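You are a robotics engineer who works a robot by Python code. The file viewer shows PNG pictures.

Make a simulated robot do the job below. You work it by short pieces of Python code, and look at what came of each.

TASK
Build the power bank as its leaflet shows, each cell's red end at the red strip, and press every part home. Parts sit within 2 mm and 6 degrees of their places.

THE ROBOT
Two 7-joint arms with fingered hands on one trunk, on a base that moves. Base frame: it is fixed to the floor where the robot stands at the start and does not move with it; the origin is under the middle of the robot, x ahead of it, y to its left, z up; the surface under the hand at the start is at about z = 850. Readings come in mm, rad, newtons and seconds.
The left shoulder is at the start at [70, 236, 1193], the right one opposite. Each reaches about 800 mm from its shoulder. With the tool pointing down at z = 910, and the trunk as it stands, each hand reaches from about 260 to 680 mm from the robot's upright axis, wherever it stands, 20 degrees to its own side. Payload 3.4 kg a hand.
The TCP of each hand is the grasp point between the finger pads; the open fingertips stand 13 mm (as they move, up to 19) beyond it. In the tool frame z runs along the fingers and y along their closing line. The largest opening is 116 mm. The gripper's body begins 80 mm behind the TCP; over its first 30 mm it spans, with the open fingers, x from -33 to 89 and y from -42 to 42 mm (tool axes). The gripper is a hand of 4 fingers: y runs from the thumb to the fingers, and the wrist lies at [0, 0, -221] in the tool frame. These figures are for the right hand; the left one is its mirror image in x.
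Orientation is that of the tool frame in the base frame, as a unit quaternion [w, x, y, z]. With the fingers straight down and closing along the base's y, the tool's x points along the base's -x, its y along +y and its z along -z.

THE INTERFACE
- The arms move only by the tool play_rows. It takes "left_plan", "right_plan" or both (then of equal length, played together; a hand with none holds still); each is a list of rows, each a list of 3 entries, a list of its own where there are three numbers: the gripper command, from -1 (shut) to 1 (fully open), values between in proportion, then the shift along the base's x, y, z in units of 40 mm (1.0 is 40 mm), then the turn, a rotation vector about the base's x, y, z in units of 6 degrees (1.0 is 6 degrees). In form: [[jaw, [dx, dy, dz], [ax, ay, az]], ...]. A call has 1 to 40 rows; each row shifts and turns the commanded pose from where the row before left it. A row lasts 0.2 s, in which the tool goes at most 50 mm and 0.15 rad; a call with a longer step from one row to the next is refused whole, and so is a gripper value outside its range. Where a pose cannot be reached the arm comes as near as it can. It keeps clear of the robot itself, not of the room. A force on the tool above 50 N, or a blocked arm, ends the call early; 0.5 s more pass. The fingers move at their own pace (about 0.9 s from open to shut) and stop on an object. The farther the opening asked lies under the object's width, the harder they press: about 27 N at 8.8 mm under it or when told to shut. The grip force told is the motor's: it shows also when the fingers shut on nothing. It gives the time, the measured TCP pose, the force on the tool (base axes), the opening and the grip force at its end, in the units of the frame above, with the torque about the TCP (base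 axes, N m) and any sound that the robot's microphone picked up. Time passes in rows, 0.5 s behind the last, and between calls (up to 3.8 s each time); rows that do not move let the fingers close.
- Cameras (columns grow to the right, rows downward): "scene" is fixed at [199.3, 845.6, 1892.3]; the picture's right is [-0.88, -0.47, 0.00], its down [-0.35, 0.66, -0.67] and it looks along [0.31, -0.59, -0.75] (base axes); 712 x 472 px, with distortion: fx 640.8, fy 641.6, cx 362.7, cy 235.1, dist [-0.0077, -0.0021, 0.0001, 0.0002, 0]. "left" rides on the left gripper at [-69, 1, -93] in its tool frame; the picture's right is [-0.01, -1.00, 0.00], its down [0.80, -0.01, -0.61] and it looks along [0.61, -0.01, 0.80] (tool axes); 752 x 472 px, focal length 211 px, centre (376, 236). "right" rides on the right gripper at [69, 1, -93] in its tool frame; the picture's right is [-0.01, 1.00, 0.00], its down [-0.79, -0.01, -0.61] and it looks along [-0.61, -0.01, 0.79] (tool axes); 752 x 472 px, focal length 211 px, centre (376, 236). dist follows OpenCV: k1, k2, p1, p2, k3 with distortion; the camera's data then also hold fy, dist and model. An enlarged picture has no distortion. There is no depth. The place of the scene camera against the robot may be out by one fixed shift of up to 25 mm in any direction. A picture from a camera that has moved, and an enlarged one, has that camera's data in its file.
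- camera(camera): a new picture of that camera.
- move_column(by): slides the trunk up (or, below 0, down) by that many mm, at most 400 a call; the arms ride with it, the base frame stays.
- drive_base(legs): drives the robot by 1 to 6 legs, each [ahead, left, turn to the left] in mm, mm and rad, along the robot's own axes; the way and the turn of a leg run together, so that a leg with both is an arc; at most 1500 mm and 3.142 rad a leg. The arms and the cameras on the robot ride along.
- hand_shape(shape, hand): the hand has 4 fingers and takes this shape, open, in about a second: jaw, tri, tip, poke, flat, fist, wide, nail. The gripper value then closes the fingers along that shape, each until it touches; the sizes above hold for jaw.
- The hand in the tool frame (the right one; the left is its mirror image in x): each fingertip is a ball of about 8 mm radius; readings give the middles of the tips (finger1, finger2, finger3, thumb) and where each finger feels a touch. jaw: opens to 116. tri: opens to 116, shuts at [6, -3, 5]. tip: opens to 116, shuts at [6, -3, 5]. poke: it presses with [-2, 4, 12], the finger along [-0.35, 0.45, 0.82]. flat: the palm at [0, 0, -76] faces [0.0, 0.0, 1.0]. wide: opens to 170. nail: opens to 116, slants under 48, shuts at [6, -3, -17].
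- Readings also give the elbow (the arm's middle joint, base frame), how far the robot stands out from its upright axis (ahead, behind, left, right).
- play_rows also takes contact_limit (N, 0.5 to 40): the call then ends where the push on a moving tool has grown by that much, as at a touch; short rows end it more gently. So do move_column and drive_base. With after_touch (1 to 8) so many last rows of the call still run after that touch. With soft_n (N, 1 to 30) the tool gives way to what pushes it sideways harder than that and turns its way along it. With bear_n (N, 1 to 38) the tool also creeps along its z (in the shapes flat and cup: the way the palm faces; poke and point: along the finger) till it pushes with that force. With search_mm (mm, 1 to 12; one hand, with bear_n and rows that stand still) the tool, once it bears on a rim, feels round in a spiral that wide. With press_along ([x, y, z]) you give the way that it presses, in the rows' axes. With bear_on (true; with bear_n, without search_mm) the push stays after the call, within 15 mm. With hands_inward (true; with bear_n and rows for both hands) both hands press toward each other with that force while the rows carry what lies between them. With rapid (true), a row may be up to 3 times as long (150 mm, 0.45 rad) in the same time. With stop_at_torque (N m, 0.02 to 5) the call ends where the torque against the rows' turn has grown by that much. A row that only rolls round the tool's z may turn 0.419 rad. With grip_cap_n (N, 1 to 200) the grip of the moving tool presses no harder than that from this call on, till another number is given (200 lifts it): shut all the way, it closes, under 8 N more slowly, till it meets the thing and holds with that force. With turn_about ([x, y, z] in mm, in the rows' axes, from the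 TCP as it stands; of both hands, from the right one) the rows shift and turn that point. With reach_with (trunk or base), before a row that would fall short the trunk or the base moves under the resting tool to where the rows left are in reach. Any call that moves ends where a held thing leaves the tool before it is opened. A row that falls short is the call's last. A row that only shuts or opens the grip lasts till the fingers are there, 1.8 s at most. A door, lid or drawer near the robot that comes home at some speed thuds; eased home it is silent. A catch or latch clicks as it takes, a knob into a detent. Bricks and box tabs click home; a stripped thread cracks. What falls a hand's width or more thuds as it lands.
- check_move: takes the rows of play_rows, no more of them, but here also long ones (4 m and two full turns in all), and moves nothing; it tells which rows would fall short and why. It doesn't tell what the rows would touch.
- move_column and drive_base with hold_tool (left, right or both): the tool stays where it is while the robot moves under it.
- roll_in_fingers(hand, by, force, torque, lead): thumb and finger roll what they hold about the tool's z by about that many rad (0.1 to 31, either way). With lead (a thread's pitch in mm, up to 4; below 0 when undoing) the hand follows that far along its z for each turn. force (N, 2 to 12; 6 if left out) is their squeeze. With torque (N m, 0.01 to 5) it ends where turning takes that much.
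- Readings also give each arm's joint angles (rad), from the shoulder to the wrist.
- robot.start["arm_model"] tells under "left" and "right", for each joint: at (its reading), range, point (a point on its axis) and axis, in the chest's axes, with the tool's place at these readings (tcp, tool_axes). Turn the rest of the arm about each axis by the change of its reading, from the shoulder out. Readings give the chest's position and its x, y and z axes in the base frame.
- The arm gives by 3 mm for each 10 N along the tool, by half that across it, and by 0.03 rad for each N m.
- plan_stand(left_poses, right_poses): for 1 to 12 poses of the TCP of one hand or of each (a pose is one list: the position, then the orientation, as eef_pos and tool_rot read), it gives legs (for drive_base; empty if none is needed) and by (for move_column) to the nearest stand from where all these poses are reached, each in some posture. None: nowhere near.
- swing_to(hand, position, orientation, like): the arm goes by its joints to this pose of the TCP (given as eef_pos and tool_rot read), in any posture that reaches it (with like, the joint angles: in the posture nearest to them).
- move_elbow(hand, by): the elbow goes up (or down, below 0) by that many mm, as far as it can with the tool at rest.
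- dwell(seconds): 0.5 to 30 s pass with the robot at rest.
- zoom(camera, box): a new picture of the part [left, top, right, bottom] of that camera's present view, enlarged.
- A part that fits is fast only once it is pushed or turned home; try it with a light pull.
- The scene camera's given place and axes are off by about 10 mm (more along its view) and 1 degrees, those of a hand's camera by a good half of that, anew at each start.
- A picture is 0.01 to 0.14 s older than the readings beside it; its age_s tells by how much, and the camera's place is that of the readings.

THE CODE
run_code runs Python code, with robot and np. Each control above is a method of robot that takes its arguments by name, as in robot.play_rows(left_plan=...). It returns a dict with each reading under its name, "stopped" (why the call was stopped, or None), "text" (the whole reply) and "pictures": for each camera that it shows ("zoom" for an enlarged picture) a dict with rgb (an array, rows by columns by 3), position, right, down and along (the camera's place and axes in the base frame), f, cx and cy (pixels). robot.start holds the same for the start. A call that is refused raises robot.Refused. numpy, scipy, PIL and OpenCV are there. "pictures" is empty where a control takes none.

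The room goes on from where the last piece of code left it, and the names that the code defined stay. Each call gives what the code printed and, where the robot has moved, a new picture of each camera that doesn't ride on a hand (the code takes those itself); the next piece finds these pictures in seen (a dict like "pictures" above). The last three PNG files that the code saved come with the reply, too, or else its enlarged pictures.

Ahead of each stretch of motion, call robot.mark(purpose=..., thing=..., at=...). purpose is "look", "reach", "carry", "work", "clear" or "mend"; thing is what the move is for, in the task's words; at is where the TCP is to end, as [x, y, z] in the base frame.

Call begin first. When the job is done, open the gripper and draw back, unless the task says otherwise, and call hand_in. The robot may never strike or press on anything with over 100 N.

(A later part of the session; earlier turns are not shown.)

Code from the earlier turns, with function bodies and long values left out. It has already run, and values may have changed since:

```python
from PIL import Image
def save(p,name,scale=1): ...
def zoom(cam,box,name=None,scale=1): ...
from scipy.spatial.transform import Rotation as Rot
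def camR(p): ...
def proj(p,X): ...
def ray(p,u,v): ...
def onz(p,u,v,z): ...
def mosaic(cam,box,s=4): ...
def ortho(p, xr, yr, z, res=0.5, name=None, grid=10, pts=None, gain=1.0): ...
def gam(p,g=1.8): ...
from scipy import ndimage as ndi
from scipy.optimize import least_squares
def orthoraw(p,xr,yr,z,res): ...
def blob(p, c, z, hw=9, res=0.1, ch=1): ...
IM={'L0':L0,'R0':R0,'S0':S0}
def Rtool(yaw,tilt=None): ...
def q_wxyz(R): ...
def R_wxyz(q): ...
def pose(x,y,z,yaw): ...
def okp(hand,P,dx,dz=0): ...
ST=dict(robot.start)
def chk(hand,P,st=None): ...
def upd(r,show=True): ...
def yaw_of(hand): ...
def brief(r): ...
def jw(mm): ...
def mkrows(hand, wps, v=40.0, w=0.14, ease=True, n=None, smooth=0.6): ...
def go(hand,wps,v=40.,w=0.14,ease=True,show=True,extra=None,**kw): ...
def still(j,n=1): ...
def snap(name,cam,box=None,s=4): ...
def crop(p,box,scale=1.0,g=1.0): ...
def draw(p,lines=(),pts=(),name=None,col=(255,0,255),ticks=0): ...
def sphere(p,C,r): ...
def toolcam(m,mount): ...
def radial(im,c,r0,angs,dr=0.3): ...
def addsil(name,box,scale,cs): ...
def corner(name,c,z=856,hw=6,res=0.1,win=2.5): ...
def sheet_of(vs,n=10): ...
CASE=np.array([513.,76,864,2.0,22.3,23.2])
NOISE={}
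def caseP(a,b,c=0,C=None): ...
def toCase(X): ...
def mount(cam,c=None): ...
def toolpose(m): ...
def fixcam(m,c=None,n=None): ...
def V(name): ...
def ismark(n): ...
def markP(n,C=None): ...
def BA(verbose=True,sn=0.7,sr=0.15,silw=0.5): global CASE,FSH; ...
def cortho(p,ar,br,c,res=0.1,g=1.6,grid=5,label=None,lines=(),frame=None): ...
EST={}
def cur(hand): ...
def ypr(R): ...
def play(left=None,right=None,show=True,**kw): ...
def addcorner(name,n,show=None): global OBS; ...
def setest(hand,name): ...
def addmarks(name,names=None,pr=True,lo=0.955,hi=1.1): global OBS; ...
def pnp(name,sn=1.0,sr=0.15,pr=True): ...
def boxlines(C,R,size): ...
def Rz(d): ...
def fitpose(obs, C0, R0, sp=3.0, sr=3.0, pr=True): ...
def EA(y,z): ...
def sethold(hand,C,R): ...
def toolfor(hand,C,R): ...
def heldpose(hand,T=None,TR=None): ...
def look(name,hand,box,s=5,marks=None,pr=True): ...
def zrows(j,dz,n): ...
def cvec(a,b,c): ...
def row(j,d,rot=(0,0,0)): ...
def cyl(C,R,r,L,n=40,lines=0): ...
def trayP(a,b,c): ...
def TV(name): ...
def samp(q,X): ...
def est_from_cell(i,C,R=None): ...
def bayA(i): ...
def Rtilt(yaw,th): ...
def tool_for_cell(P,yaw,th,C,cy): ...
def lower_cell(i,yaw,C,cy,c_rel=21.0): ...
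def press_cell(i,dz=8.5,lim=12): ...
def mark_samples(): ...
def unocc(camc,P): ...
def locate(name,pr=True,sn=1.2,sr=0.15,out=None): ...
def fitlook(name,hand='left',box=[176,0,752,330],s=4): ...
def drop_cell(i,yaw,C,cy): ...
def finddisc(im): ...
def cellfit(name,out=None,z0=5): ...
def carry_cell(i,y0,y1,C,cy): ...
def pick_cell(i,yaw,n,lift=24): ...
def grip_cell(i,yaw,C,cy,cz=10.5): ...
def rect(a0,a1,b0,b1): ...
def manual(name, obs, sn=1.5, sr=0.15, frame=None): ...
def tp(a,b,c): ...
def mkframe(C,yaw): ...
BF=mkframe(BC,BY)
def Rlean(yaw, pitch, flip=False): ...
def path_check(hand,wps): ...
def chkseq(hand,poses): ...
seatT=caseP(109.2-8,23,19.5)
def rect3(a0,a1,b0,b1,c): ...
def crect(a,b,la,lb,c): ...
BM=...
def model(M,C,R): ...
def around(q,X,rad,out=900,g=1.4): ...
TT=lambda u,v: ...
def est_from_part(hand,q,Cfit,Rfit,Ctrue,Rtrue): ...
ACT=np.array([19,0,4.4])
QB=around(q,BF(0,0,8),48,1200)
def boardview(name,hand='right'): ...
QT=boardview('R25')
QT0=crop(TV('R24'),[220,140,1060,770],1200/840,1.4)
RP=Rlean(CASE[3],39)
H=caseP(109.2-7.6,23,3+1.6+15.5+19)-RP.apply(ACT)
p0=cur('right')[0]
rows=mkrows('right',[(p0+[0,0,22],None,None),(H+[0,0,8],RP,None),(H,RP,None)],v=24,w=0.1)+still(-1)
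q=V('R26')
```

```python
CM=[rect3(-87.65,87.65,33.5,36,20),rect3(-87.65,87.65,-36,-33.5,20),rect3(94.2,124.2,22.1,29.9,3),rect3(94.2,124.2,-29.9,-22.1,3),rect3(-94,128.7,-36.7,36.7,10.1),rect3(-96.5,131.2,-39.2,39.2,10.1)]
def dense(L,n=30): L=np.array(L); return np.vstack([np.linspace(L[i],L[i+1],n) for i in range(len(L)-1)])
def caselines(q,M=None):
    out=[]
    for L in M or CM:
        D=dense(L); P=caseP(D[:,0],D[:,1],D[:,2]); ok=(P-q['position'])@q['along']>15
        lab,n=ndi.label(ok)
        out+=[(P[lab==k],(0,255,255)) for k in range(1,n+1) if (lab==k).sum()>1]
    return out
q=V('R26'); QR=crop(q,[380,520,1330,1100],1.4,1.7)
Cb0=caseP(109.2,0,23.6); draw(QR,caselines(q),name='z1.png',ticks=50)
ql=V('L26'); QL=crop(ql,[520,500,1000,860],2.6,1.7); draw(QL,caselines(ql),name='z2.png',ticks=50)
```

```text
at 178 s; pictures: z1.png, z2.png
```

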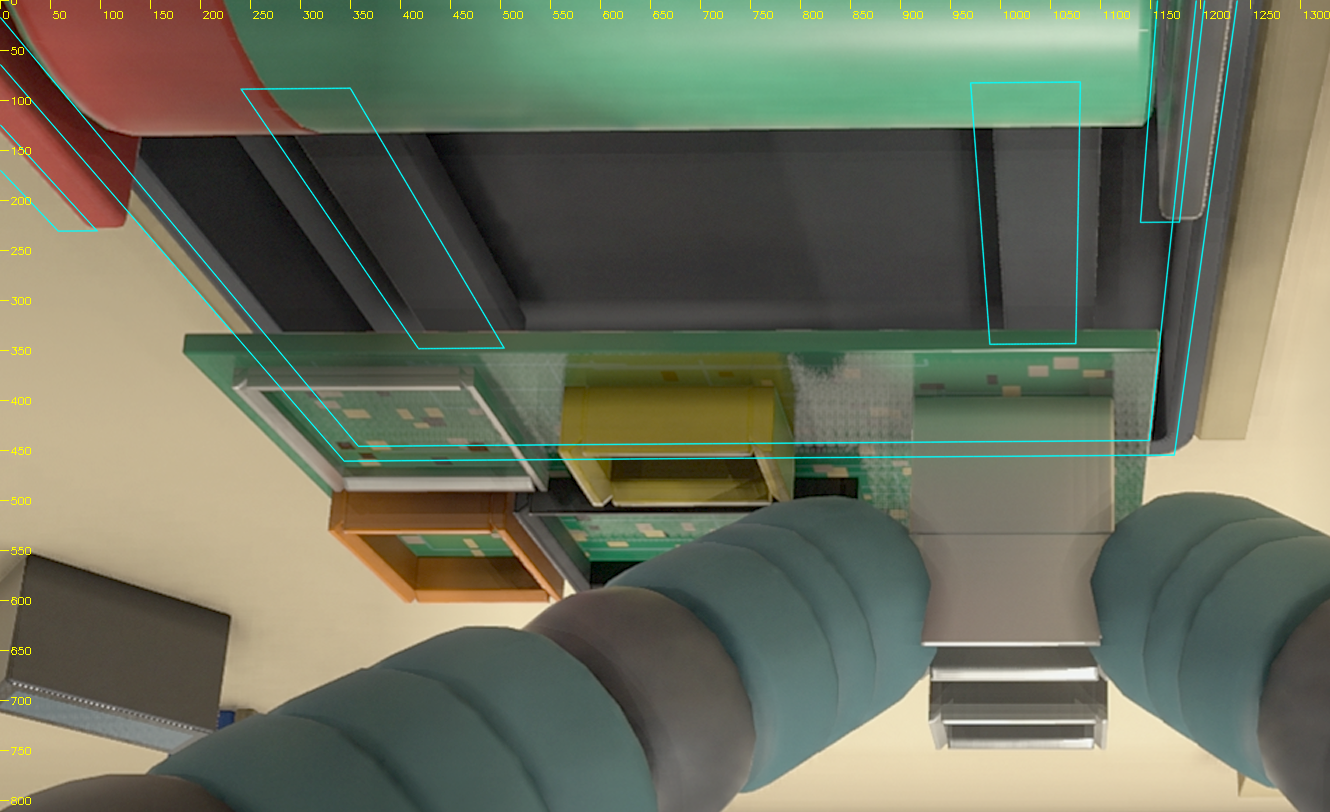

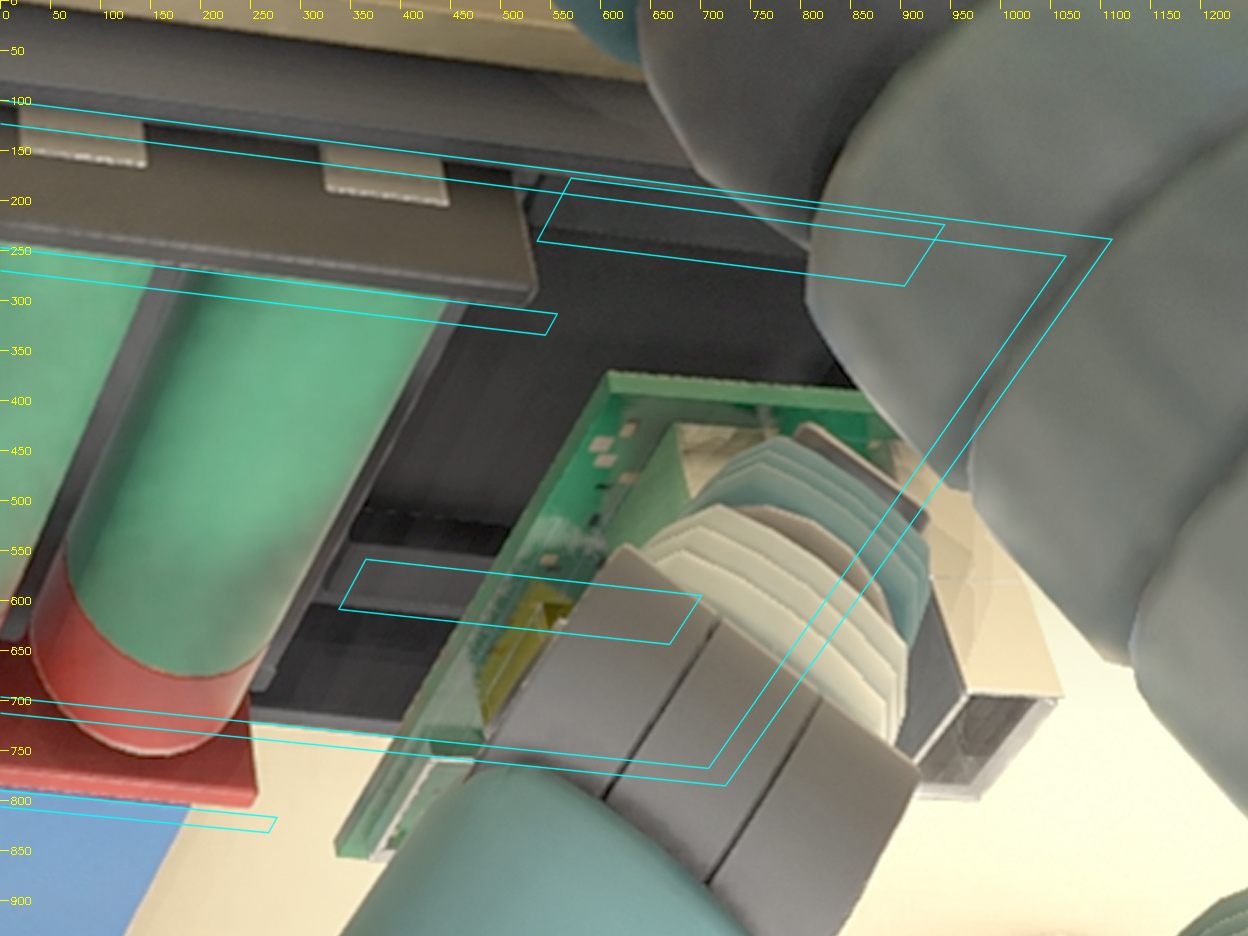

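```python
def campose(name,Q,obs,sn=1.5,sr=0.15):
    m=IM[name]
    def view(n):
        v=fixcam(m,n=n); q=dict(Q); q.update({k:v[k] for k in ('position','right','down','along','T','TR')}); return q
    def f(n,d=False):
        q=view(n); r=[]
        for M,uv in obs:
            M=np.array(M,float); P=caseP(M[...,0],M[...,1],M[...,2]); dd=ray(q,*uv)
            if M.ndim==1:
                w=P-q['position']; a=np.cross(dd,q['down']); a/=np.linalg.norm(a); b=np.cross(dd,a); r+=[w@a,w@b]
            else:
                nn=np.cross(P[1]-P[0],dd); nn/=np.linalg.norm(nn); r.append((P[0]-q['position'])@nn)
        if d: return np.array(r)
        return np.r_[np.array(r)/0.15,n[:3]/sn,n[3:]/sr]
    n=least_squares(f,np.zeros(6),loss='soft_l1').x; NOISE[name]=n; q=view(n)
    print(name,'res',np.round(f(n,1),2),'\n  vision',np.round(toCase(q['T']),2),np.round(ypr(q['TR']),2),'camdata',np.round(toCase(toolpose(m)[0]),2),'reading',np.round(toCase(m['tcp']),2))
    return q
def LA(b,c): return [(0,b,c),(100,b,c)]
def LB(a,c): return [(a,-30,c),(a,30,c)]
QR=campose('R26',QR,[((87.65,-33.5,20),(124,227)),((87.65,-36,20),(84,227)),((87.65,33.5,20),(1160,218)),((87.65,36,20),(1203,218)),(LA(22.1,3),(994,135)),(LA(22.1,3),(1004,325)),(LA(29.9,3),(1101,135)),(LA(29.9,3),(1095,325)),(LA(-29.9,3),(300,135)),(LA(-29.9,3),(425,330)),(LB(131.2,10.1),(1160,453))])
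QL=campose('L26',QL,[((87.65,36,20),(538,290)),((87.65,33.5,20),(530,308)),((87.65,-33.5,20),(257,793)),((87.65,-36,20),(250,808)),(LA(-39.2,10.1),(300,729))])
obs=[(QR,[-17,-33,0],(183,352)),(QR,[-17,33,0],(1160,349)),(QR,[-17,-33,-1.6],(186,335)),(QR,[-11.5,15.9,0],(915,397)),(QR,[-11.5,30.1,0],(1113,396)),(QR,TT(11.5,30.1),(1106,748)),(QR,TT(11.5,15.9),(936,748)),(QR,([-11.5,15.9,18.7],[-11.5,30.1,18.7]),(1000,643)),(QR,[15.45,-31.55,3.5],(406,601)),
     (QL,[-17,33,0],(612,390)),(QL,[-17,-33,0],(337,856)),(QL,TT(11.5,30.1),(1063,697)),(QL,TT(11.5,15.9),(978,800))]
Cb,Rb=fitpose(obs,caseP(110,0,24),Rz(CASE[3]),sp=3,sr=3)
setest('right','R26'); sethold('right',Cb,Rb)
draw(QR,caselines(QR)+model(BM,Cb,Rb),name='z1.png'); draw(QL,caselines(QL)+model(BM,Cb,Rb),name='z2.png')
```

```text
R26 res [ 0.04  0.01 -0.03  0.01 -0.21 -0.04  0.05 -0.02  0.07  0.14 -0.13 -0.2
 -0.18  0.08  0.03] 
  vision [114.    23.34  55.26] [  1.99 -39.12   0.11] camdata [114.19  24.81  54.83] reading [114.92  23.18  55.23]
L26 res [-0.03  0.11  0.23 -0.13 -0.12 -0.07  0.   -0.11  0.48] 
  vision [ 13.15 156.25  78.55] [ 1.0312e+02  5.0000e-02 -1.0000e-02] camdata [ 12.25 157.24  77.25] reading [ 14.07 157.44  78.33]
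pos(case) [110.08   0.64  24.82] ypr(case) [0.53 2.22 0.55] sd [0.1  0.07 0.07 0.12 0.23 0.15]
 res [ 0.23 -0.02  0.02  0.1   0.23  0.25  0.19  0.19 -0.06  0.18 -0.1  -0.22
 -0.04 -0.22 -0.04 -0.17  0.07 -0.03 -0.02 -0.02 -0.05 -0.24  0.13 -0.16
 -0.1 ]
at 178 s; pictures: z1.png, z2.png
```

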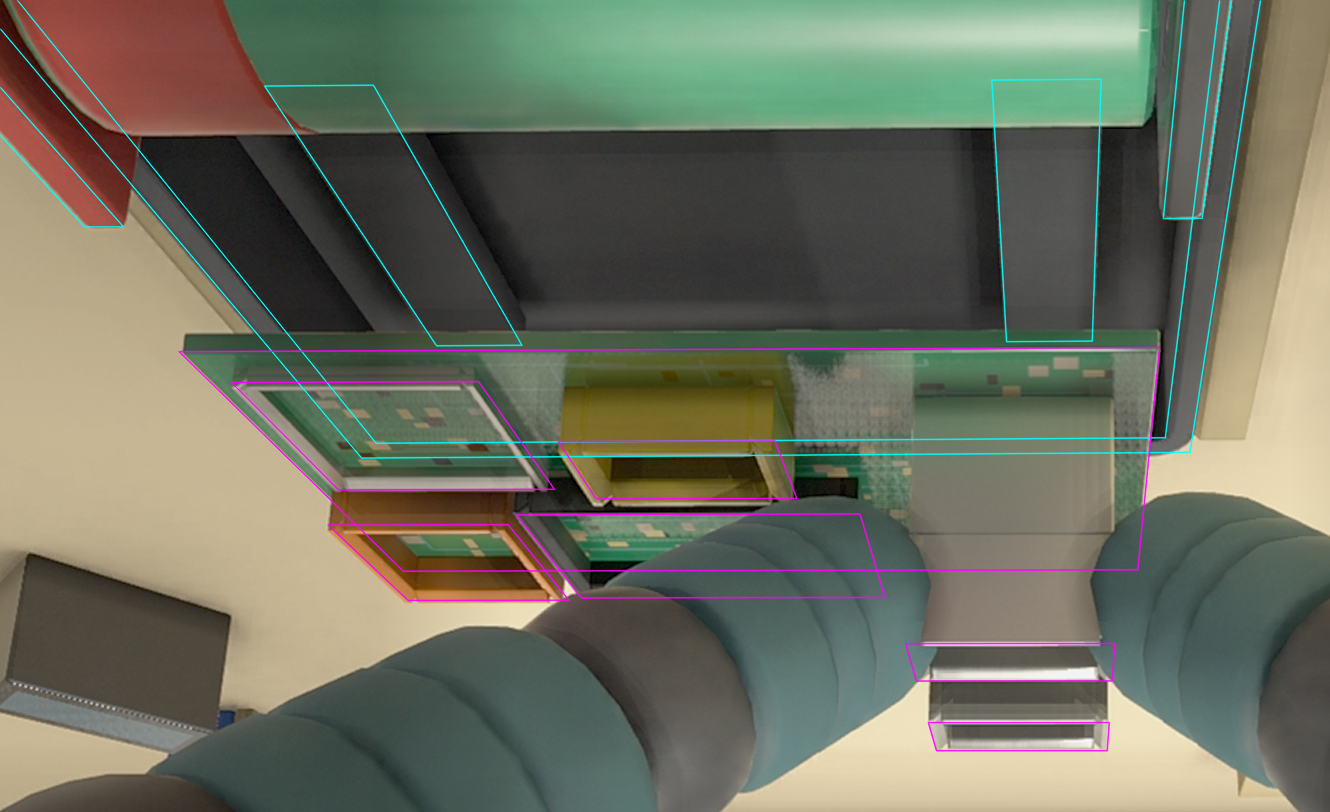

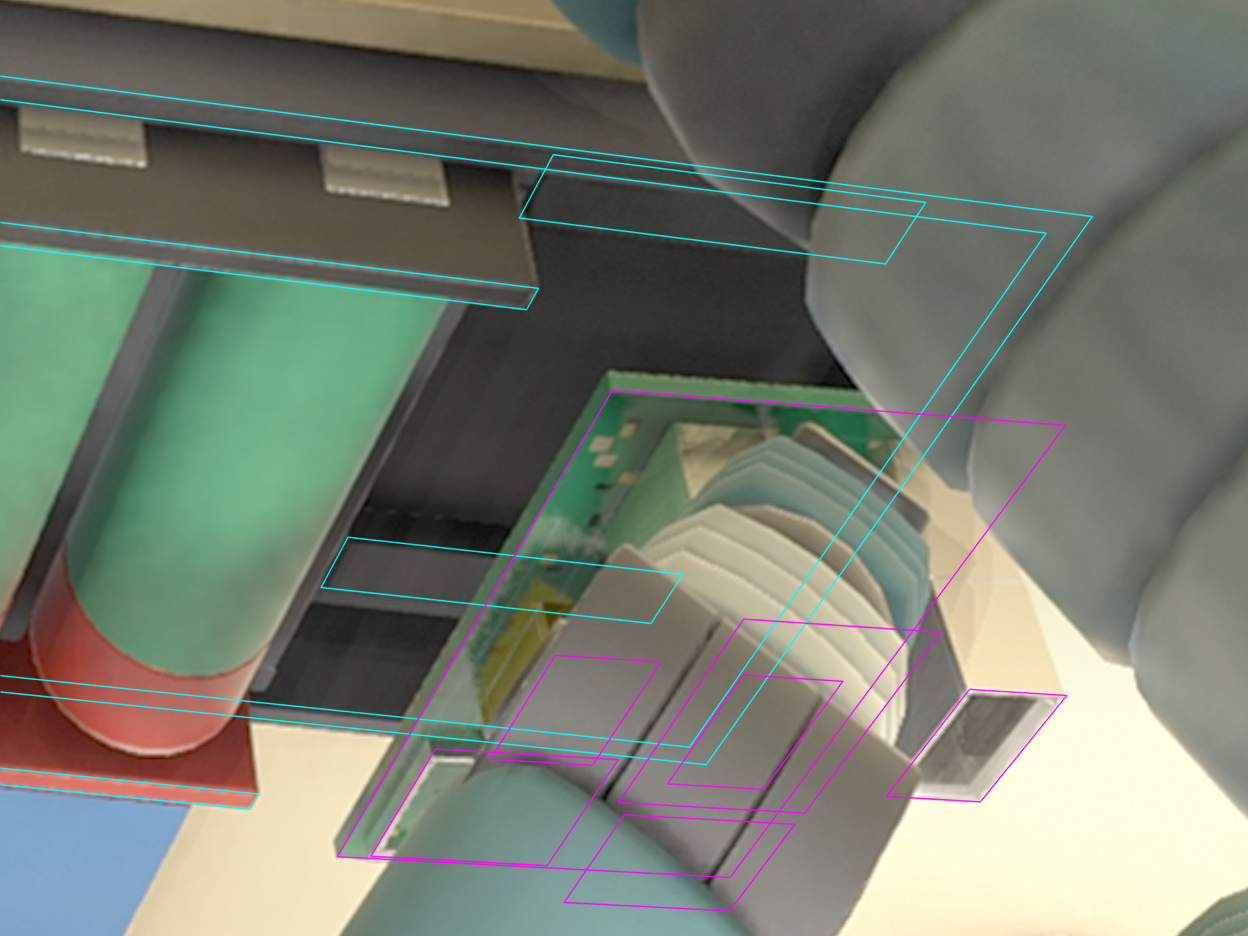

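```python
import inspect
T,TR=toolfor('right',caseP(109.2,0,15),Rz(CASE[3])); print(toCase(T),ypr(TR), toCase(cur('right')[0]),ypr(cur('right')[1]))
print(len(BM))
```

```text
[112.1479131   22.95797437  45.35524418] [  1.92275042 -41.3403399   -0.60395474] [114.00257821  23.34184866  55.2554619 ] [  1.98770164 -39.119409     0.10514751]
7
at 178 s; pictures: none, as the robot has not moved
```

```python
T,TR=toolfor('right',caseP(109.2,0,14.5),Rz(CASE[3]))
robot.mark(purpose='carry',thing='circuit board',at=[float(x) for x in toolfor('right',caseP(109.2,0,4.6),Rz(CASE[3]))[0]])
r=go('right',[(T,TR,None)],v=8,contact_limit=3)
snap('R30','right'); snap('L30','left')
C,R=heldpose('right')
q=V('R30'); Cq,Rq=heldpose('right',q['T'],q['TR']); print(toCase(Cq),toCase(q['T']),ypr(q['TR']))
Q=around(q,Cq,60,1200); draw(Q,model(BM,Cq,Rq)+caselines(Q),name='a.png',ticks=100)
q2=V('L30'); Q2=around(q2,Cq,60,1200); draw(Q2,model(BM,Cq,Rq)+caselines(Q2),name='b.png',ticks=100)
```

```text
t=178.6 stopped=None
  right pos [625.9, 107.7, 908.9] ypr [  2.91 -40.22  -0.94] F [-0.2, 0.2, 0.5] M [0.0, 0.0, 0.0] open 7.1 grip 6.0 elbow [462.4, -199.6, 1044.9]
  * right_touch : [[18.5, 7.2, 4.0], None, None, [17.4, -6.6, 4.5]]
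  * right hand out of reach, approached as far as the arm can : row 3 (row 3: joint 5, 7 at its end (1 is at the shoulder); short by 4.0 mm and 0.017 rad)
  * right joints allow a turn about the tool's z of : [0.0, -5.76]
  est right [623.4 106.2 906.3] case [112.1  23.   44.9] reading in case [114.7  24.4  47.4]
[112.15085449   0.22351866  17.04422811] [115.25861303  23.40030964  47.21669611] [  3.1855323  -40.2707715   -1.00325563]
at 179 s; pictures: scene, a.png, b.png
```

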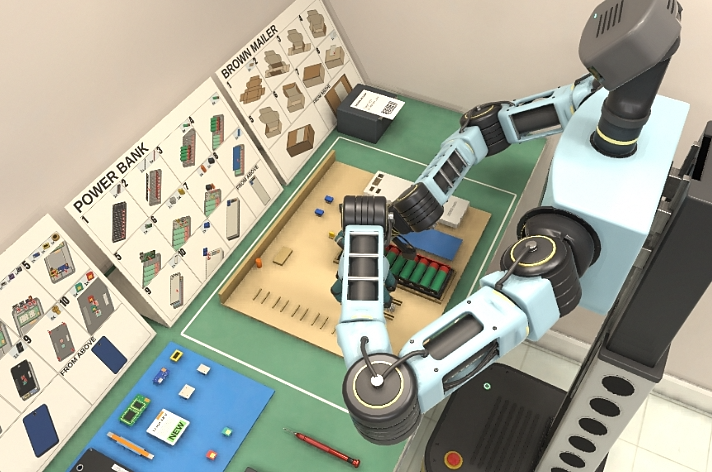

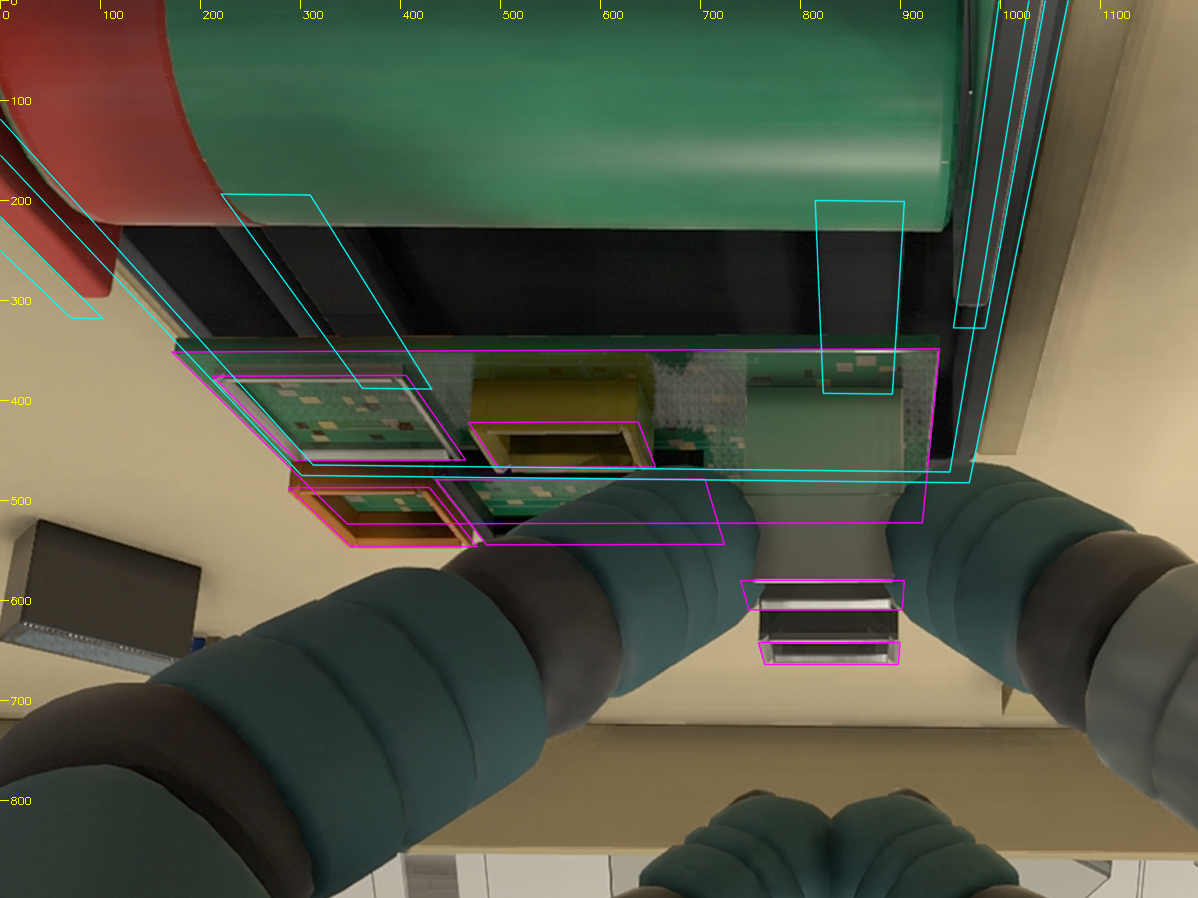

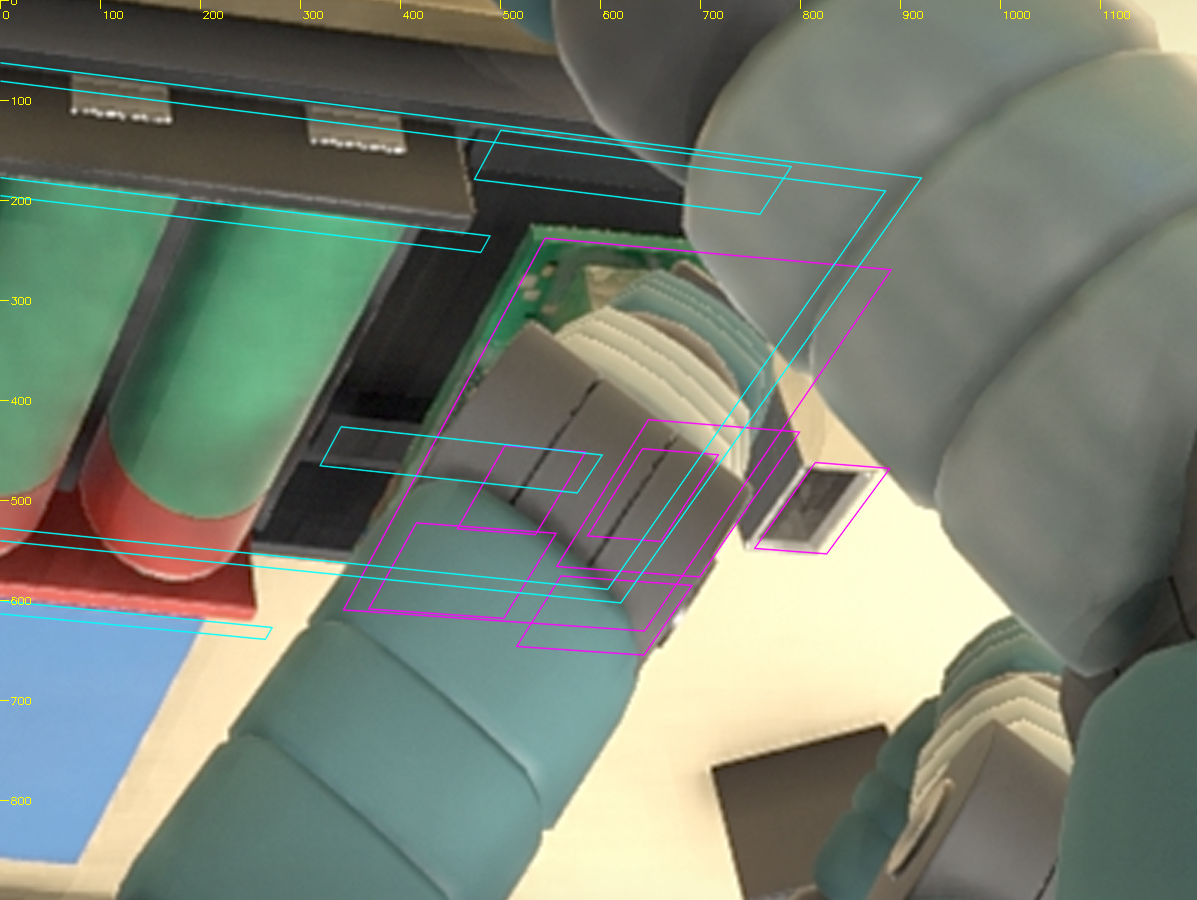

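```python
print(ST['right_joints'] if 'right_joints' in ST else [k for k in ST])
am=robot.start['arm_model']['right']
print(am if len(str(am))<3000 else str(am)[:3000])
T,TR=toolfor('right',caseP(109.2,0,3.6),Rz(CASE[3]))
p,R=cur('right')
print(robot.check_move(right_plan=[row(-1,T-p,np.degrees((TR*R.inv()).as_rotvec()))])['text'])
print({k:ST[k] for k in ST if 'chest' in k or 'column' in k})
```

```text
['stopped', 'text', 'time', 'left_eef_pos', 'left_tool_rot', 'left_contact_force', 'left_moment', 'left_opening', 'left_grip_force', 'left_shape', 'left_fingertips', 'left_joint angles', 'left_elbow', 'right_eef_pos', 'right_tool_rot', 'right_contact_force', 'right_moment', 'right_opening', 'right_grip_force', 'right_shape', 'right_fingertips', 'right_joint angles', 'right_elbow', 'trunk travel left (down, up)', 'robot x, y, heading', 'stands out', 'chest position', 'chest axes', 'pictures', 'arm_model', "left joints allow a turn about the tool's z of", "right joints allow a turn about the tool's z of", 'left_mean force', 'left_touch', 'right_mean force', 'heard', 'stopped in row 5 (left hand)', 'stopped in row 8 (left hand)', 'stopped in row 4 (left hand)', 'stops so far', 'stopped in leg 1', 'stopped in row 5 (right hand)', 'right_touch', 'right hand out of reach, approached as far as the arm can']
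{'at': [1.64288, 0.27768, -1.23761, 1.09554, -1.67499, 1.91428, 2.38237], 'range': [[-1.15192, 2.96706], [-0.40143, 2.56563], [-2.56563, 2.56563], [0.03491, 2.51327], [-2.86234, 2.86234], [-2.00713, 2.00713], [-3.00197, 3.00197]], 'point': [[65.9, -170.0, 0.2], [65.9, -236.9, 0.2], [144.6, -259.4, 6.1], [334.9, -285.8, 29.9], [419.1, -238.4, 60.3], [552.5, -97.6, 130.6], [552.8, -97.6, 75.6]], 'axis': [[0.0, -1.0, -0.0006], [0.0753, 0.0006, -0.9972], [0.959, -0.2742, 0.0723], [-0.1606, -0.3151, 0.9354], [0.6466, 0.6824, 0.3409], [-0.7249, 0.6888, -0.0037], [0.0057, 0.0007, -1.0]], 'slides': [False, False, False, False, False, False, False], 'tcp': [553.8, -97.5, -90.8], 'tool_axes': [[-1.0, 0.0007, -0.0057], [0.0007, 1.0, 0.0007], [0.0057, 0.0007, -1.0]]}
every row is in reach
right fingertips at the last pose, as now bent (base frame): [[613.0, 118.0, 883.0], [642.0, 113.0, 907.0], [642.0, 101.0, 907.0], [614.0, 92.0, 883.0]]
{'chest position': [169.1, 14.4, 1194.9], 'chest axes': [[1.0, -0.0046, -0.0023], [0.0046, 1.0, -0.0014], [0.0024, 0.0014, 1.0]]}
at 179 s; pictures: scene
```

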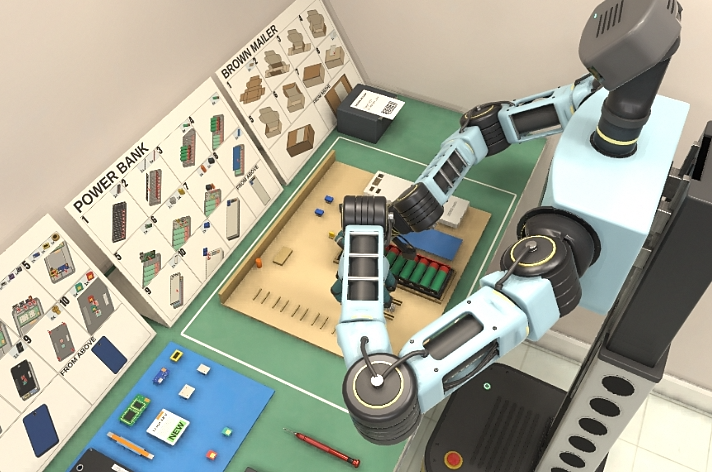

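```python
def armfk(hand,q,chest=None):
    am=robot.start['arm_model'][hand]
    P=np.array(am['point'],float); A=np.array(am['axis'],float); t=np.array(am['tcp'],float); Rt=Rot.from_matrix(np.array(am['tool_axes']).T)
    Racc=Rot.identity(); tacc=np.zeros(3); pts=[]
    for i in range(7):
        pts.append(Racc.apply(P[i])+tacc)
        Ri=Rot.from_rotvec(A[i]/np.linalg.norm(A[i])*(q[i]-am['at'][i]))
        tacc=tacc+Racc.apply(P[i]-Ri.apply(P[i])); Racc=Racc*Ri
    cp=np.array(ST['chest position'] if chest is None else chest); cR=Rot.from_matrix(np.array(ST['chest axes']).T)
    return cp+cR.apply(Racc.apply(t)+tacc),cR*Racc*Rt,cp+cR.apply(np.array(pts))
q0=np.array(ST['right_joint angles']); print(q0)
p,R,pts=armfk('right',q0); print(p,ypr(R),pts[3],ST['right_eef_pos'],ST['right_elbow'])
def armik(hand,T,TR,q0,ez=None,chest=None):
    def f(q):
        p,R,pts=armfk(hand,q,chest)
        return np.r_[p-T,(R*TR.inv()).as_rotvec()*200,((pts[3][2]-ez)*0.1 if ez else 0),(q-q0)*0.01]
    s=least_squares(f,q0); p,R,pts=armfk(hand,s.x,chest); return s.x,np.linalg.norm(s.fun[:6]),pts[3]
for dz in (0,-50,50):
  ch=np.array(ST['chest position'])+[0,0,dz]
  for ez in (1000,1020,1040,1060,1090,1120):
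    q,e,el=armik('right',T,TR,q0,ez+dz,ch); print(dz,ez,np.round(q,2),round(e,1),np.round(el))
```

```text
[ 0.974  0.016 -1.443  1.703 -2.868  1.695  3.009]
[624.14151646 106.32801908 911.78537989] [  2.83485381 -40.46900991  -0.79478144] [ 462.82260892 -199.87099437 1044.53989327] [625.9, 107.7, 908.9] [462.4, -199.6, 1044.9]
0 1000 [ 0.75 -0.02 -1.31  1.68 -3.12  1.69  2.85] 0.0 [ 425. -190. 1000.]
0 1020 [ 0.86  0.   -1.4   1.68 -3.    1.68  2.96] 0.0 [ 444. -196. 1020.]
0 1040 [ 0.96  0.02 -1.48  1.68 -2.9   1.67  3.05] 0.0 [ 460. -200. 1040.]
0 1060 [ 1.05  0.02 -1.56  1.68 -2.81  1.64  3.13] 0.0 [ 472. -201. 1060.]
0 1090 [ 1.19  0.02 -1.67  1.68 -2.68  1.6   3.24] 0.0 [ 487. -200. 1090.]
0 1120 [ 1.31 -0.   -1.77  1.68 -2.57  1.54  3.35] 0.0 [ 497. -195. 1120.]
-50 1000 [ 0.72 -0.08 -1.18  1.74 -3.17  1.81  2.72] 0.0 [ 421. -174.  950.]
-50 1020 [ 0.84 -0.04 -1.27  1.74 -3.03  1.8   2.84] 0.0 [ 442. -185.  970.]
-50 1040 [ 0.94 -0.01 -1.34  1.74 -2.92  1.79  2.93] 0.0 [ 459. -192.  990.]
-50 1060 [ 1.04  0.   -1.42  1.74 -2.82  1.76  3.02] 0.0 [ 472. -197. 1010.]
-50 1090 [ 1.17  0.02 -1.52  1.74 -2.69  1.72  3.14] 0.0 [ 487. -200. 1040.]
-50 1120 [ 1.3   0.02 -1.62  1.74 -2.57  1.66  3.24] 0.0 [ 497. -200. 1070.]
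50 1000 [ 0.76  0.   -1.42  1.58 -3.1   1.57  2.97] 0.0 [ 426. -197. 1050.]
50 1020 [ 0.87  0.01 -1.53  1.58 -2.99  1.56  3.07] 0.0 [ 445. -199. 1070.]
50 1040 [ 0.97  0.01 -1.62  1.58 -2.89  1.54  3.16] 0.0 [ 460. -199. 1090.]
50 1060 [ 1.07  0.01 -1.7   1.58 -2.8   1.52  3.24] 0.0 [ 472. -197. 1110.]
50 1090 [ 1.2  -0.02 -1.83  1.58 -2.67  1.47  3.36] 0.0 [ 486. -191. 1140.]
50 1120 [ 1.33 -0.06 -1.94  1.58 -2.56  1.41  3.46] 0.0 [ 495. -181. 1170.]
at 179 s; pictures: none, as the robot has not moved
```

```python
def margin(hand,T,TR,q0,chest=None):
    rg=np.array(robot.start['arm_model'][hand]['range']); best=None
    for ez in np.arange(-240,-20,8):
        z=(ST['chest position'][2] if chest is None else chest[2])+ez
        q,e,el=armik(hand,T,TR,q0,z,chest)
        if e>0.5: continue
        m=min((q-rg[:,0]).min(),(rg[:,1]-q).min())
        if best is None or m>best[0]: best=(round(m,3),np.round(q,2),np.round(el))
    return best
for dz in (0,-30,-60,-90):
  ch=np.array(ST['chest position'])+[0,0,dz]
  for pit in (0,2,4):
    T,TR=toolfor('right',caseP(109.2,0,3.0),Rz(CASE[3])*Rot.from_euler('y',pit,degrees=True))
    print(dz,pit,margin('right',T,TR,q0,ch))
print(ST['stands out'],ST['trunk travel left (down, up)'])
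print(robot.start['text'][:1500])
```

```text
0 0 (np.float64(-0.061), array([ 0.97,  0.02, -1.5 ,  1.68, -2.89,  1.66,  3.06]), array([ 462., -200., 1043.]))
0 2 (np.float64(-0.033), array([ 0.93,  0.01, -1.44,  1.67, -2.89,  1.67,  3.  ]), array([ 456., -198., 1035.]))
0 4 (np.float64(-0.003), array([ 0.93,  0.  , -1.41,  1.65, -2.86,  1.67,  2.98]), array([ 456., -197., 1035.]))
-30 0 (np.float64(-0.028), array([ 1.  ,  0.01, -1.44,  1.72, -2.86,  1.73,  3.03]), array([ 467., -198., 1021.]))
-30 2 (np.float64(-0.003), array([ 0.96, -0.  , -1.39,  1.71, -2.87,  1.74,  2.97]), array([ 461., -195., 1013.]))
-30 4 (np.float64(0.025), array([ 0.96, -0.01, -1.36,  1.69, -2.84,  1.74,  2.95]), array([ 461., -194., 1013.]))
-60 0 (np.float64(0.008), array([ 1.03, -0.  , -1.39,  1.75, -2.83,  1.79,  2.99]), array([ 471., -195.,  999.]))
-60 2 (np.float64(0.03), array([ 1.03, -0.01, -1.36,  1.74, -2.8 ,  1.79,  2.97]), array([ 471., -193.,  999.]))
-60 4 (np.float64(0.052), array([ 1.02, -0.02, -1.33,  1.72, -2.77,  1.8 ,  2.95]), array([ 471., -191.,  999.]))
-90 0 (np.float64(0.047), array([ 1.05, -0.03, -1.32,  1.77, -2.81,  1.85,  2.95]), array([ 475., -189.,  977.]))
-90 2 (np.float64(0.068), array([ 1.05, -0.03, -1.3 ,  1.76, -2.78,  1.86,  2.93]), array([ 475., -187.,  977.]))
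-90 4 (np.float64(0.088), array([ 1.05, -0.04, -1.27,  1.74, -2.75,  1.86,  2.91]), array([ 474., -185.,  977.]))
[491.0, 263.0, 549.0, 289.0] [-701.0, 239.0]
time: 0.0
left_eef_pos: [503.7, 240.4, 1083.5]
left_tool_rot: [0.0, 0.0, 1.0, 0.0]
left_contact_force: [-0.9, 0.2, 0.1]
left_moment: [-0.01, 0.0, 0.0]
left_opening: 115.8
left_grip_force: 0.1
left_shape: jaw
left_fingertips: [[-19.4, 65.9, 4.9], [18.7, 66.4, 5.1], [19.0, -66.2, 4.9], [-19.4, -66.1, 4.8]]
left_joint angles: [1.529, 0.813, -1.164, 1.595, -1.593, 1.946, -0.799]
left_elbow: [277.3, 415.9, 1196.7]
right_eef_pos: [561.5, -95.4, 1099.8]
right_tool_rot: [-0.001, 0.0, 1.0, 0.0]
right_contact_force: [0.4, -0.2, 0.0]
right_moment: [-0.01, 0.0, 0.01]
right_opening: 115.8
right_grip_force: 0.0
right_shape: jaw
right_fingertips: [[19.2, 65.8, 5.3], [-18.5, 65.8, 4.8], [-19.7, -65.7, 5.6], [18.3, -65.9, 5.5]]
right_joint angles: [1.642, 0.278, -1.237, 1.096, -1.676, 1.915, 2.382]
right_elbow: [336.9, -286.3, 1218.8]
trunk travel left (down, up): [-700.0, 240.0]
robot x, y, heading: [2.3, 0.2, -0.0]
stands out: [612.0, 263.0, 491.0, 359.0]
chest position: [4.4, 1.1, 1193.7]
chest axes: [[1.0, 0.0, -0.0034], [0.0, 1.0, -0.0006], [0.0034, 0.0006, 1.0]]
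at 179 s; pictures: none, as the robot has not moved
```

```python
s=snap('S30','scene',[380,100,712,472],3)
print([k for k in s])
Image.fromarray(draw(s,ticks=100)).save('a.png')
for z in (850,):
    for uv in [(490,150),(300,640),(160,960)]:
        print(uv,np.round(onz(s,*uv,z)))
```

```text
['rgb', 'position', 'right', 'down', 'along', 'f', 'cx', 'cy', 'cam']
(490, 150) [ 372. -435.  850.]
(300, 640) [334.  98. 850.]
(160, 960) [325. 346. 850.]
at 179 s; pictures: a.png
```

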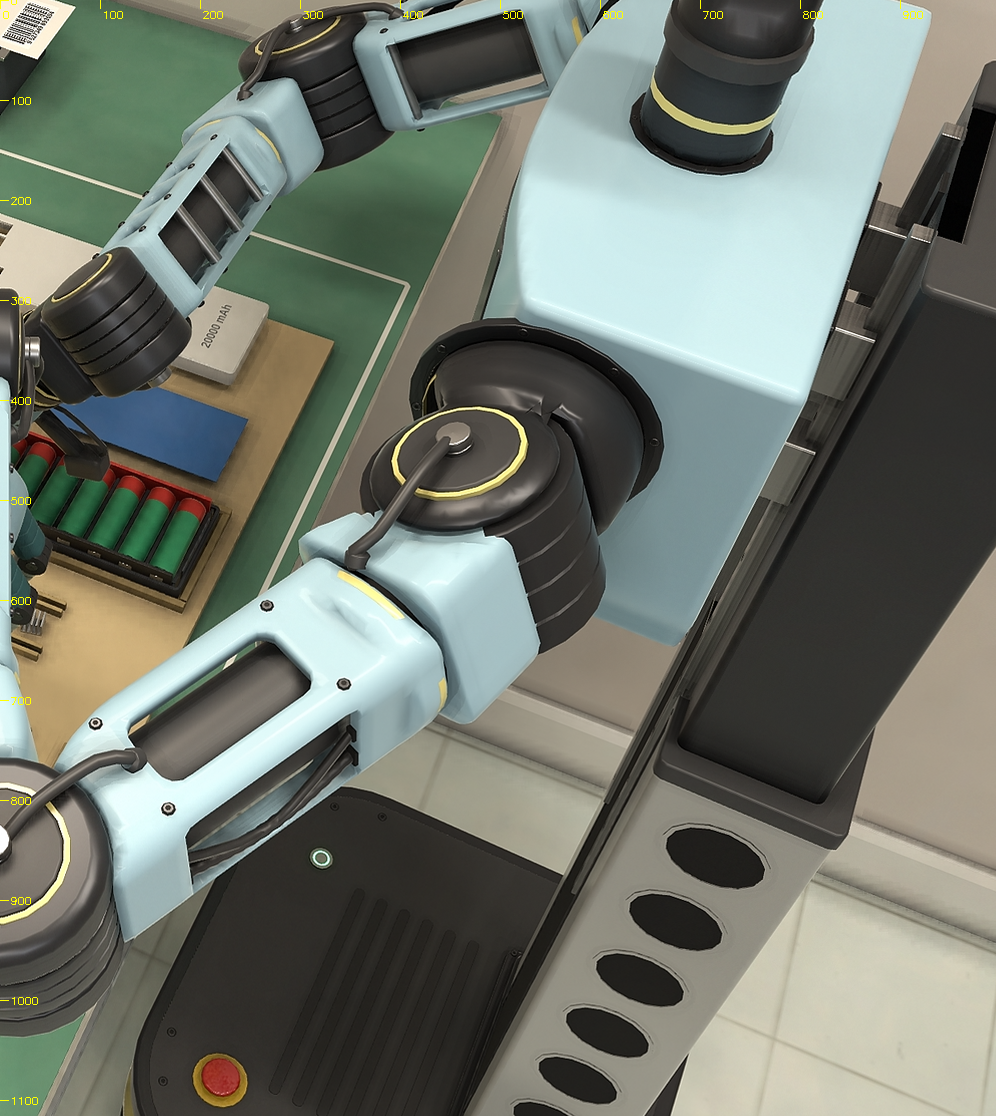

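```python
for y in (140,170):
  for uv in [(525,305),(800,392),(678,642),(597,615)]:
    d=ray(s,*uv); X=s['position']+d*(y-s['position'][1])/d[1]; print(y,uv,np.round(X))
for uv in [(400,350),(350,440),(100,1000),(50,1100)]: print(np.round(onz(s,*uv,850)))
```

```text
140 (525, 305) [ 259.  140. 1235.]
140 (800, 392) [ 131.  140. 1239.]
140 (678, 642) [ 130.  140. 1039.]
140 (597, 615) [ 173.  140. 1036.]
170 (525, 305) [ 256.  170. 1263.]
170 (800, 392) [ 134.  170. 1267.]
170 (678, 642) [ 133.  170. 1076.]
170 (597, 615) [ 174.  170. 1072.]
[ 362. -183.  850.]
[365. -82. 850.]
[346. 384. 850.]
[346. 449. 850.]
at 179 s; pictures: none, as the robot has not moved
```

```python
robot.mark(purpose='carry',thing='circuit board',at=[float(x) for x in toolfor('right',caseP(109.2,0,4.6),Rz(CASE[3]))[0]])
r=robot.move_column(by=-85,hold_tool='both',contact_limit=4); upd(r); print(r['text'][:300])
print(ST['right_joint angles'],ST['left_eef_pos'],ST['chest position'])
snap('R31','right'); snap('L31','left')
q=V('R31'); Cq,Rq=heldpose('right',q['T'],q['TR']); print(toCase(Cq),toCase(q['T']),ypr(q['TR']))
Q=around(q,Cq,60,1200); draw(Q,model(BM,Cq,Rq)+caselines(Q),name='a.png',ticks=100)
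q2=V('L31'); Q2=around(q2,Cq,60,1200); draw(Q2,model(BM,Cq,Rq)+caselines(Q2),name='b.png',ticks=100)
```

```text
t=184.4 stopped=None
  right pos [625.6, 107.5, 909.0] ypr [  2.91 -40.22  -0.94] F [0.4, -0.4, -1.0] M [-0.02, -0.02, 0.04] open 7.1 grip 6.3 elbow [481.6, -187.5, 990.3]
  * right_touch : [[18.5, 6.2, 3.3], None, None, [18.5, -6.8, 4.2]]
time: 184.4
left_eef_pos: [520.9, 237.3, 940.0]
left_tool_rot: [0.0, 0.783, -0.622, 0.0]
left_contact_force: [0.5, -0.4, -0.3]
left_moment: [0.01, 0.01, -0.03]
left_opening: 28.9
left_grip_force: 0.1
left_shape: jaw
left_fingertips: [[-19.4, 22.9, 5.2], [18.9, 22.6, 5.8], [18.3, -23.0, 5.1], [-18.2,
[1.089, -0.026, -1.307, 1.778, -2.752, 1.862, 2.943] [520.9, 237.3, 940.0] [168.3, 14.0, 1110.8]
[1.11782562e+02 1.08463075e-01 1.70940549e+01] [114.91693855  23.28152057  47.26663712] [  3.20885251 -40.19459304  -0.98717953]
at 184 s; pictures: scene, a.png, b.png
```

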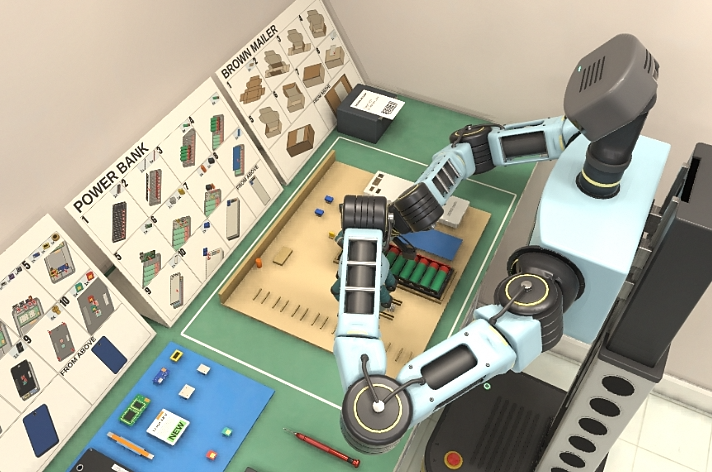

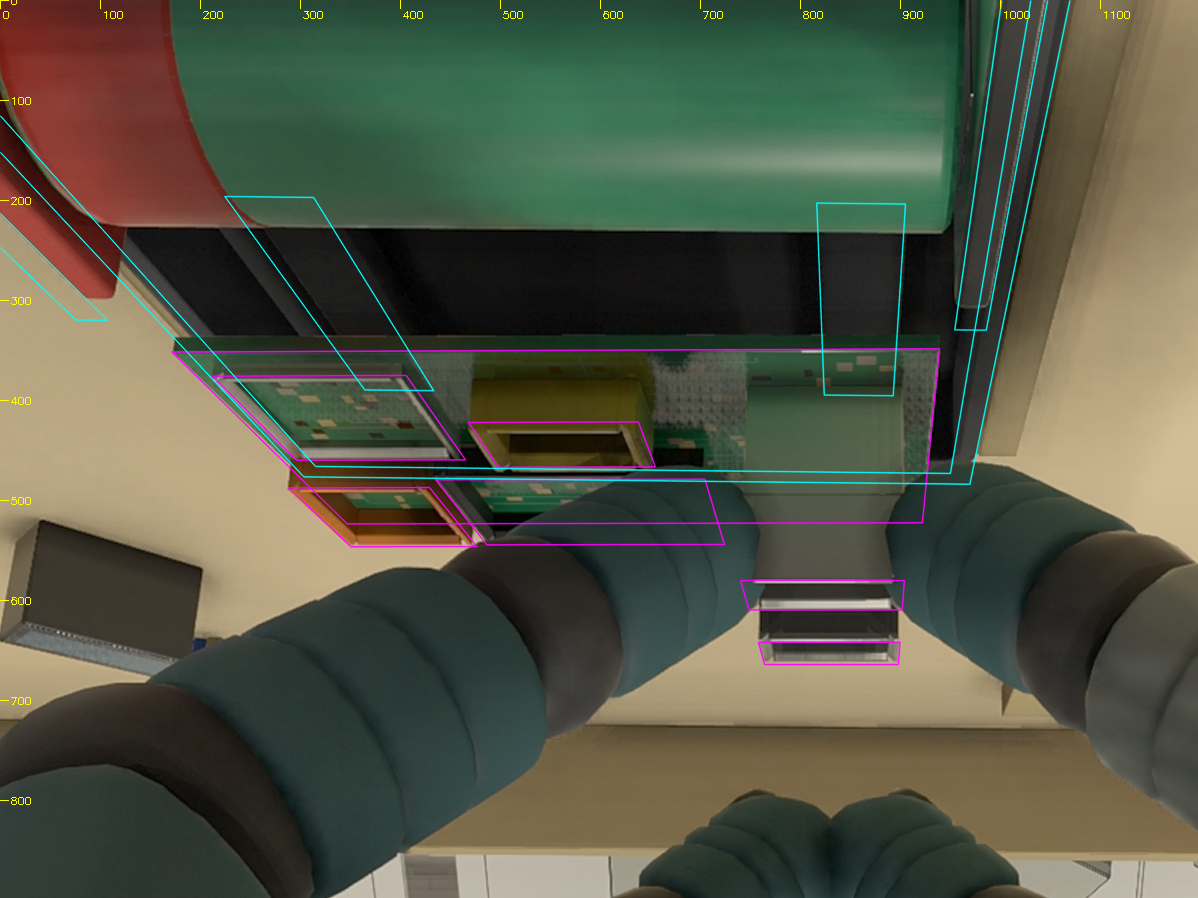

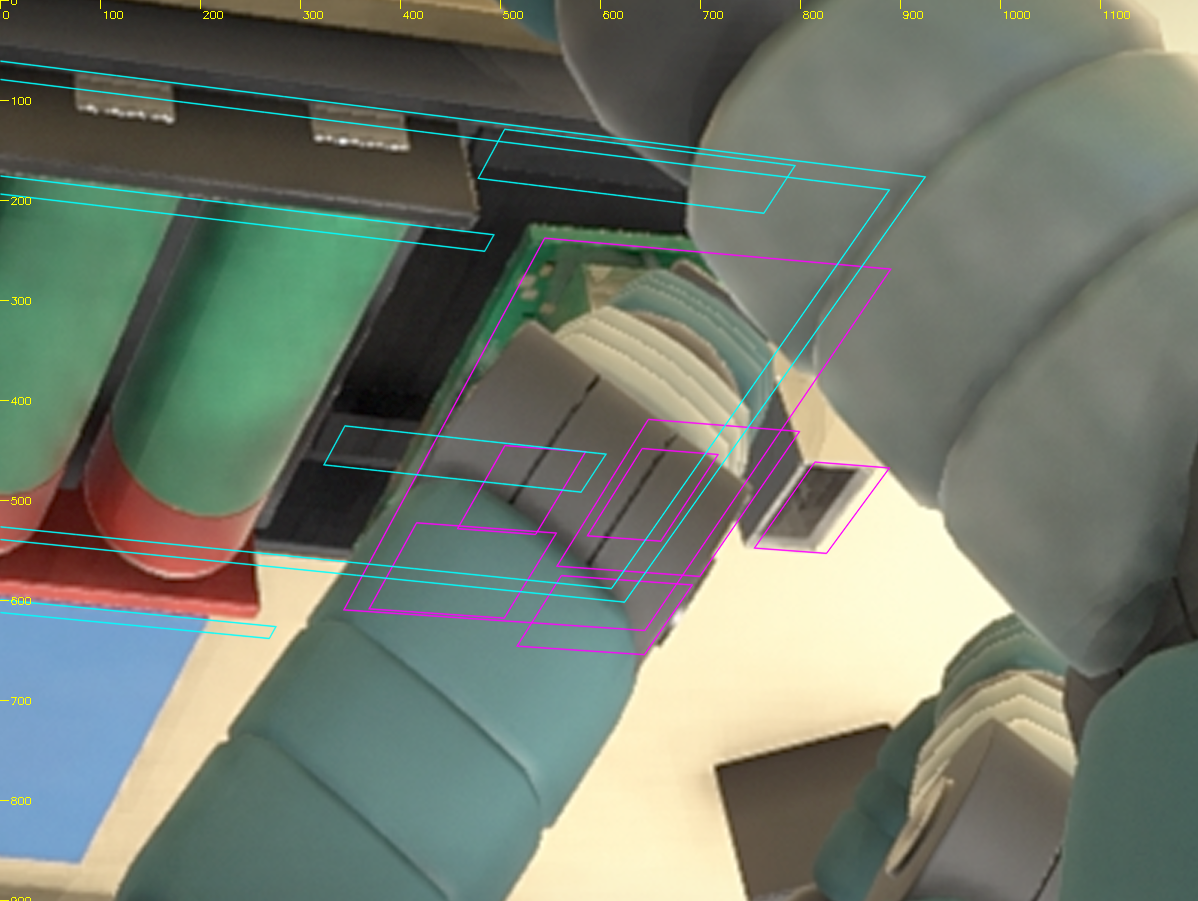

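```python
q=V('R31'); Q=around(q,Cq,60,1200)
obs=[((87.65,33.5,20),(952,305)),((87.65,36,20),(988,305)),((87.65,-33.5,20),(108,296)),((87.65,-36,20),(72,296)),
     (((-80,33.5,20),(87,33.5,20)),(972,20)),(((94,22.1,3),(124,22.1,3)),(812,280)),(((94,29.9,3),(124,29.9,3)),(896,280)),(((94,-22.1,3),(124,-22.1,3)),(372,300))]
Qn=campose('R31',Q,obs[:5])
Cq,Rq=heldpose('right',Qn['T'],Qn['TR']); print(toCase(Cq),(Rz(-CASE[3])*Rq).as_euler('ZYX',degrees=True))
draw(Qn,model(BM,Cq,Rq)+caselines(Qn),name='a.png',ticks=100)
q2=V('L31'); Q2=around(q2,caseP(*[111.78,0.108,17.09]),60,1200)
Q2n=campose('L31',Q2,[((87.65,33.5,20),(478,226)),((87.65,36,20),(479,215)),((87.65,-36,20),(257,617)),((87.65,-33.5,20),(260,606)),(((-80,33.5,20),(87,33.5,20)),(20,182)),(((-80,-36,20),(87,-36,20)),(20,599))])
draw(Q2n,model(BM,Cq,Rq)+caselines(Q2n),name='b.png',ticks=100)
```

```text
R31 res [-0.01  0.01  0.34  0.    0.17 -0.05 -0.12  0.04  1.01] 
  vision [115.37  23.48  49.17] [  3.13 -40.18  -0.99] camdata [114.92  23.28  47.27] reading [114.35  24.2   47.53]
[112.1953604    0.30580753  19.00039566] [ 0.95272485  1.15572616 -0.29695618]
L31 res [ 0.69 -0.46 -0.03  0.06  0.03 -0.17 -0.35 -0.06  0.23  0.19] 
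  vision [ 12.95 156.67  78.26] [102.96   0.2   -0.34] camdata [ 12.15 157.25  77.44] reading [ 14.07 157.44  78.53]
at 184 s; pictures: a.png, b.png
```

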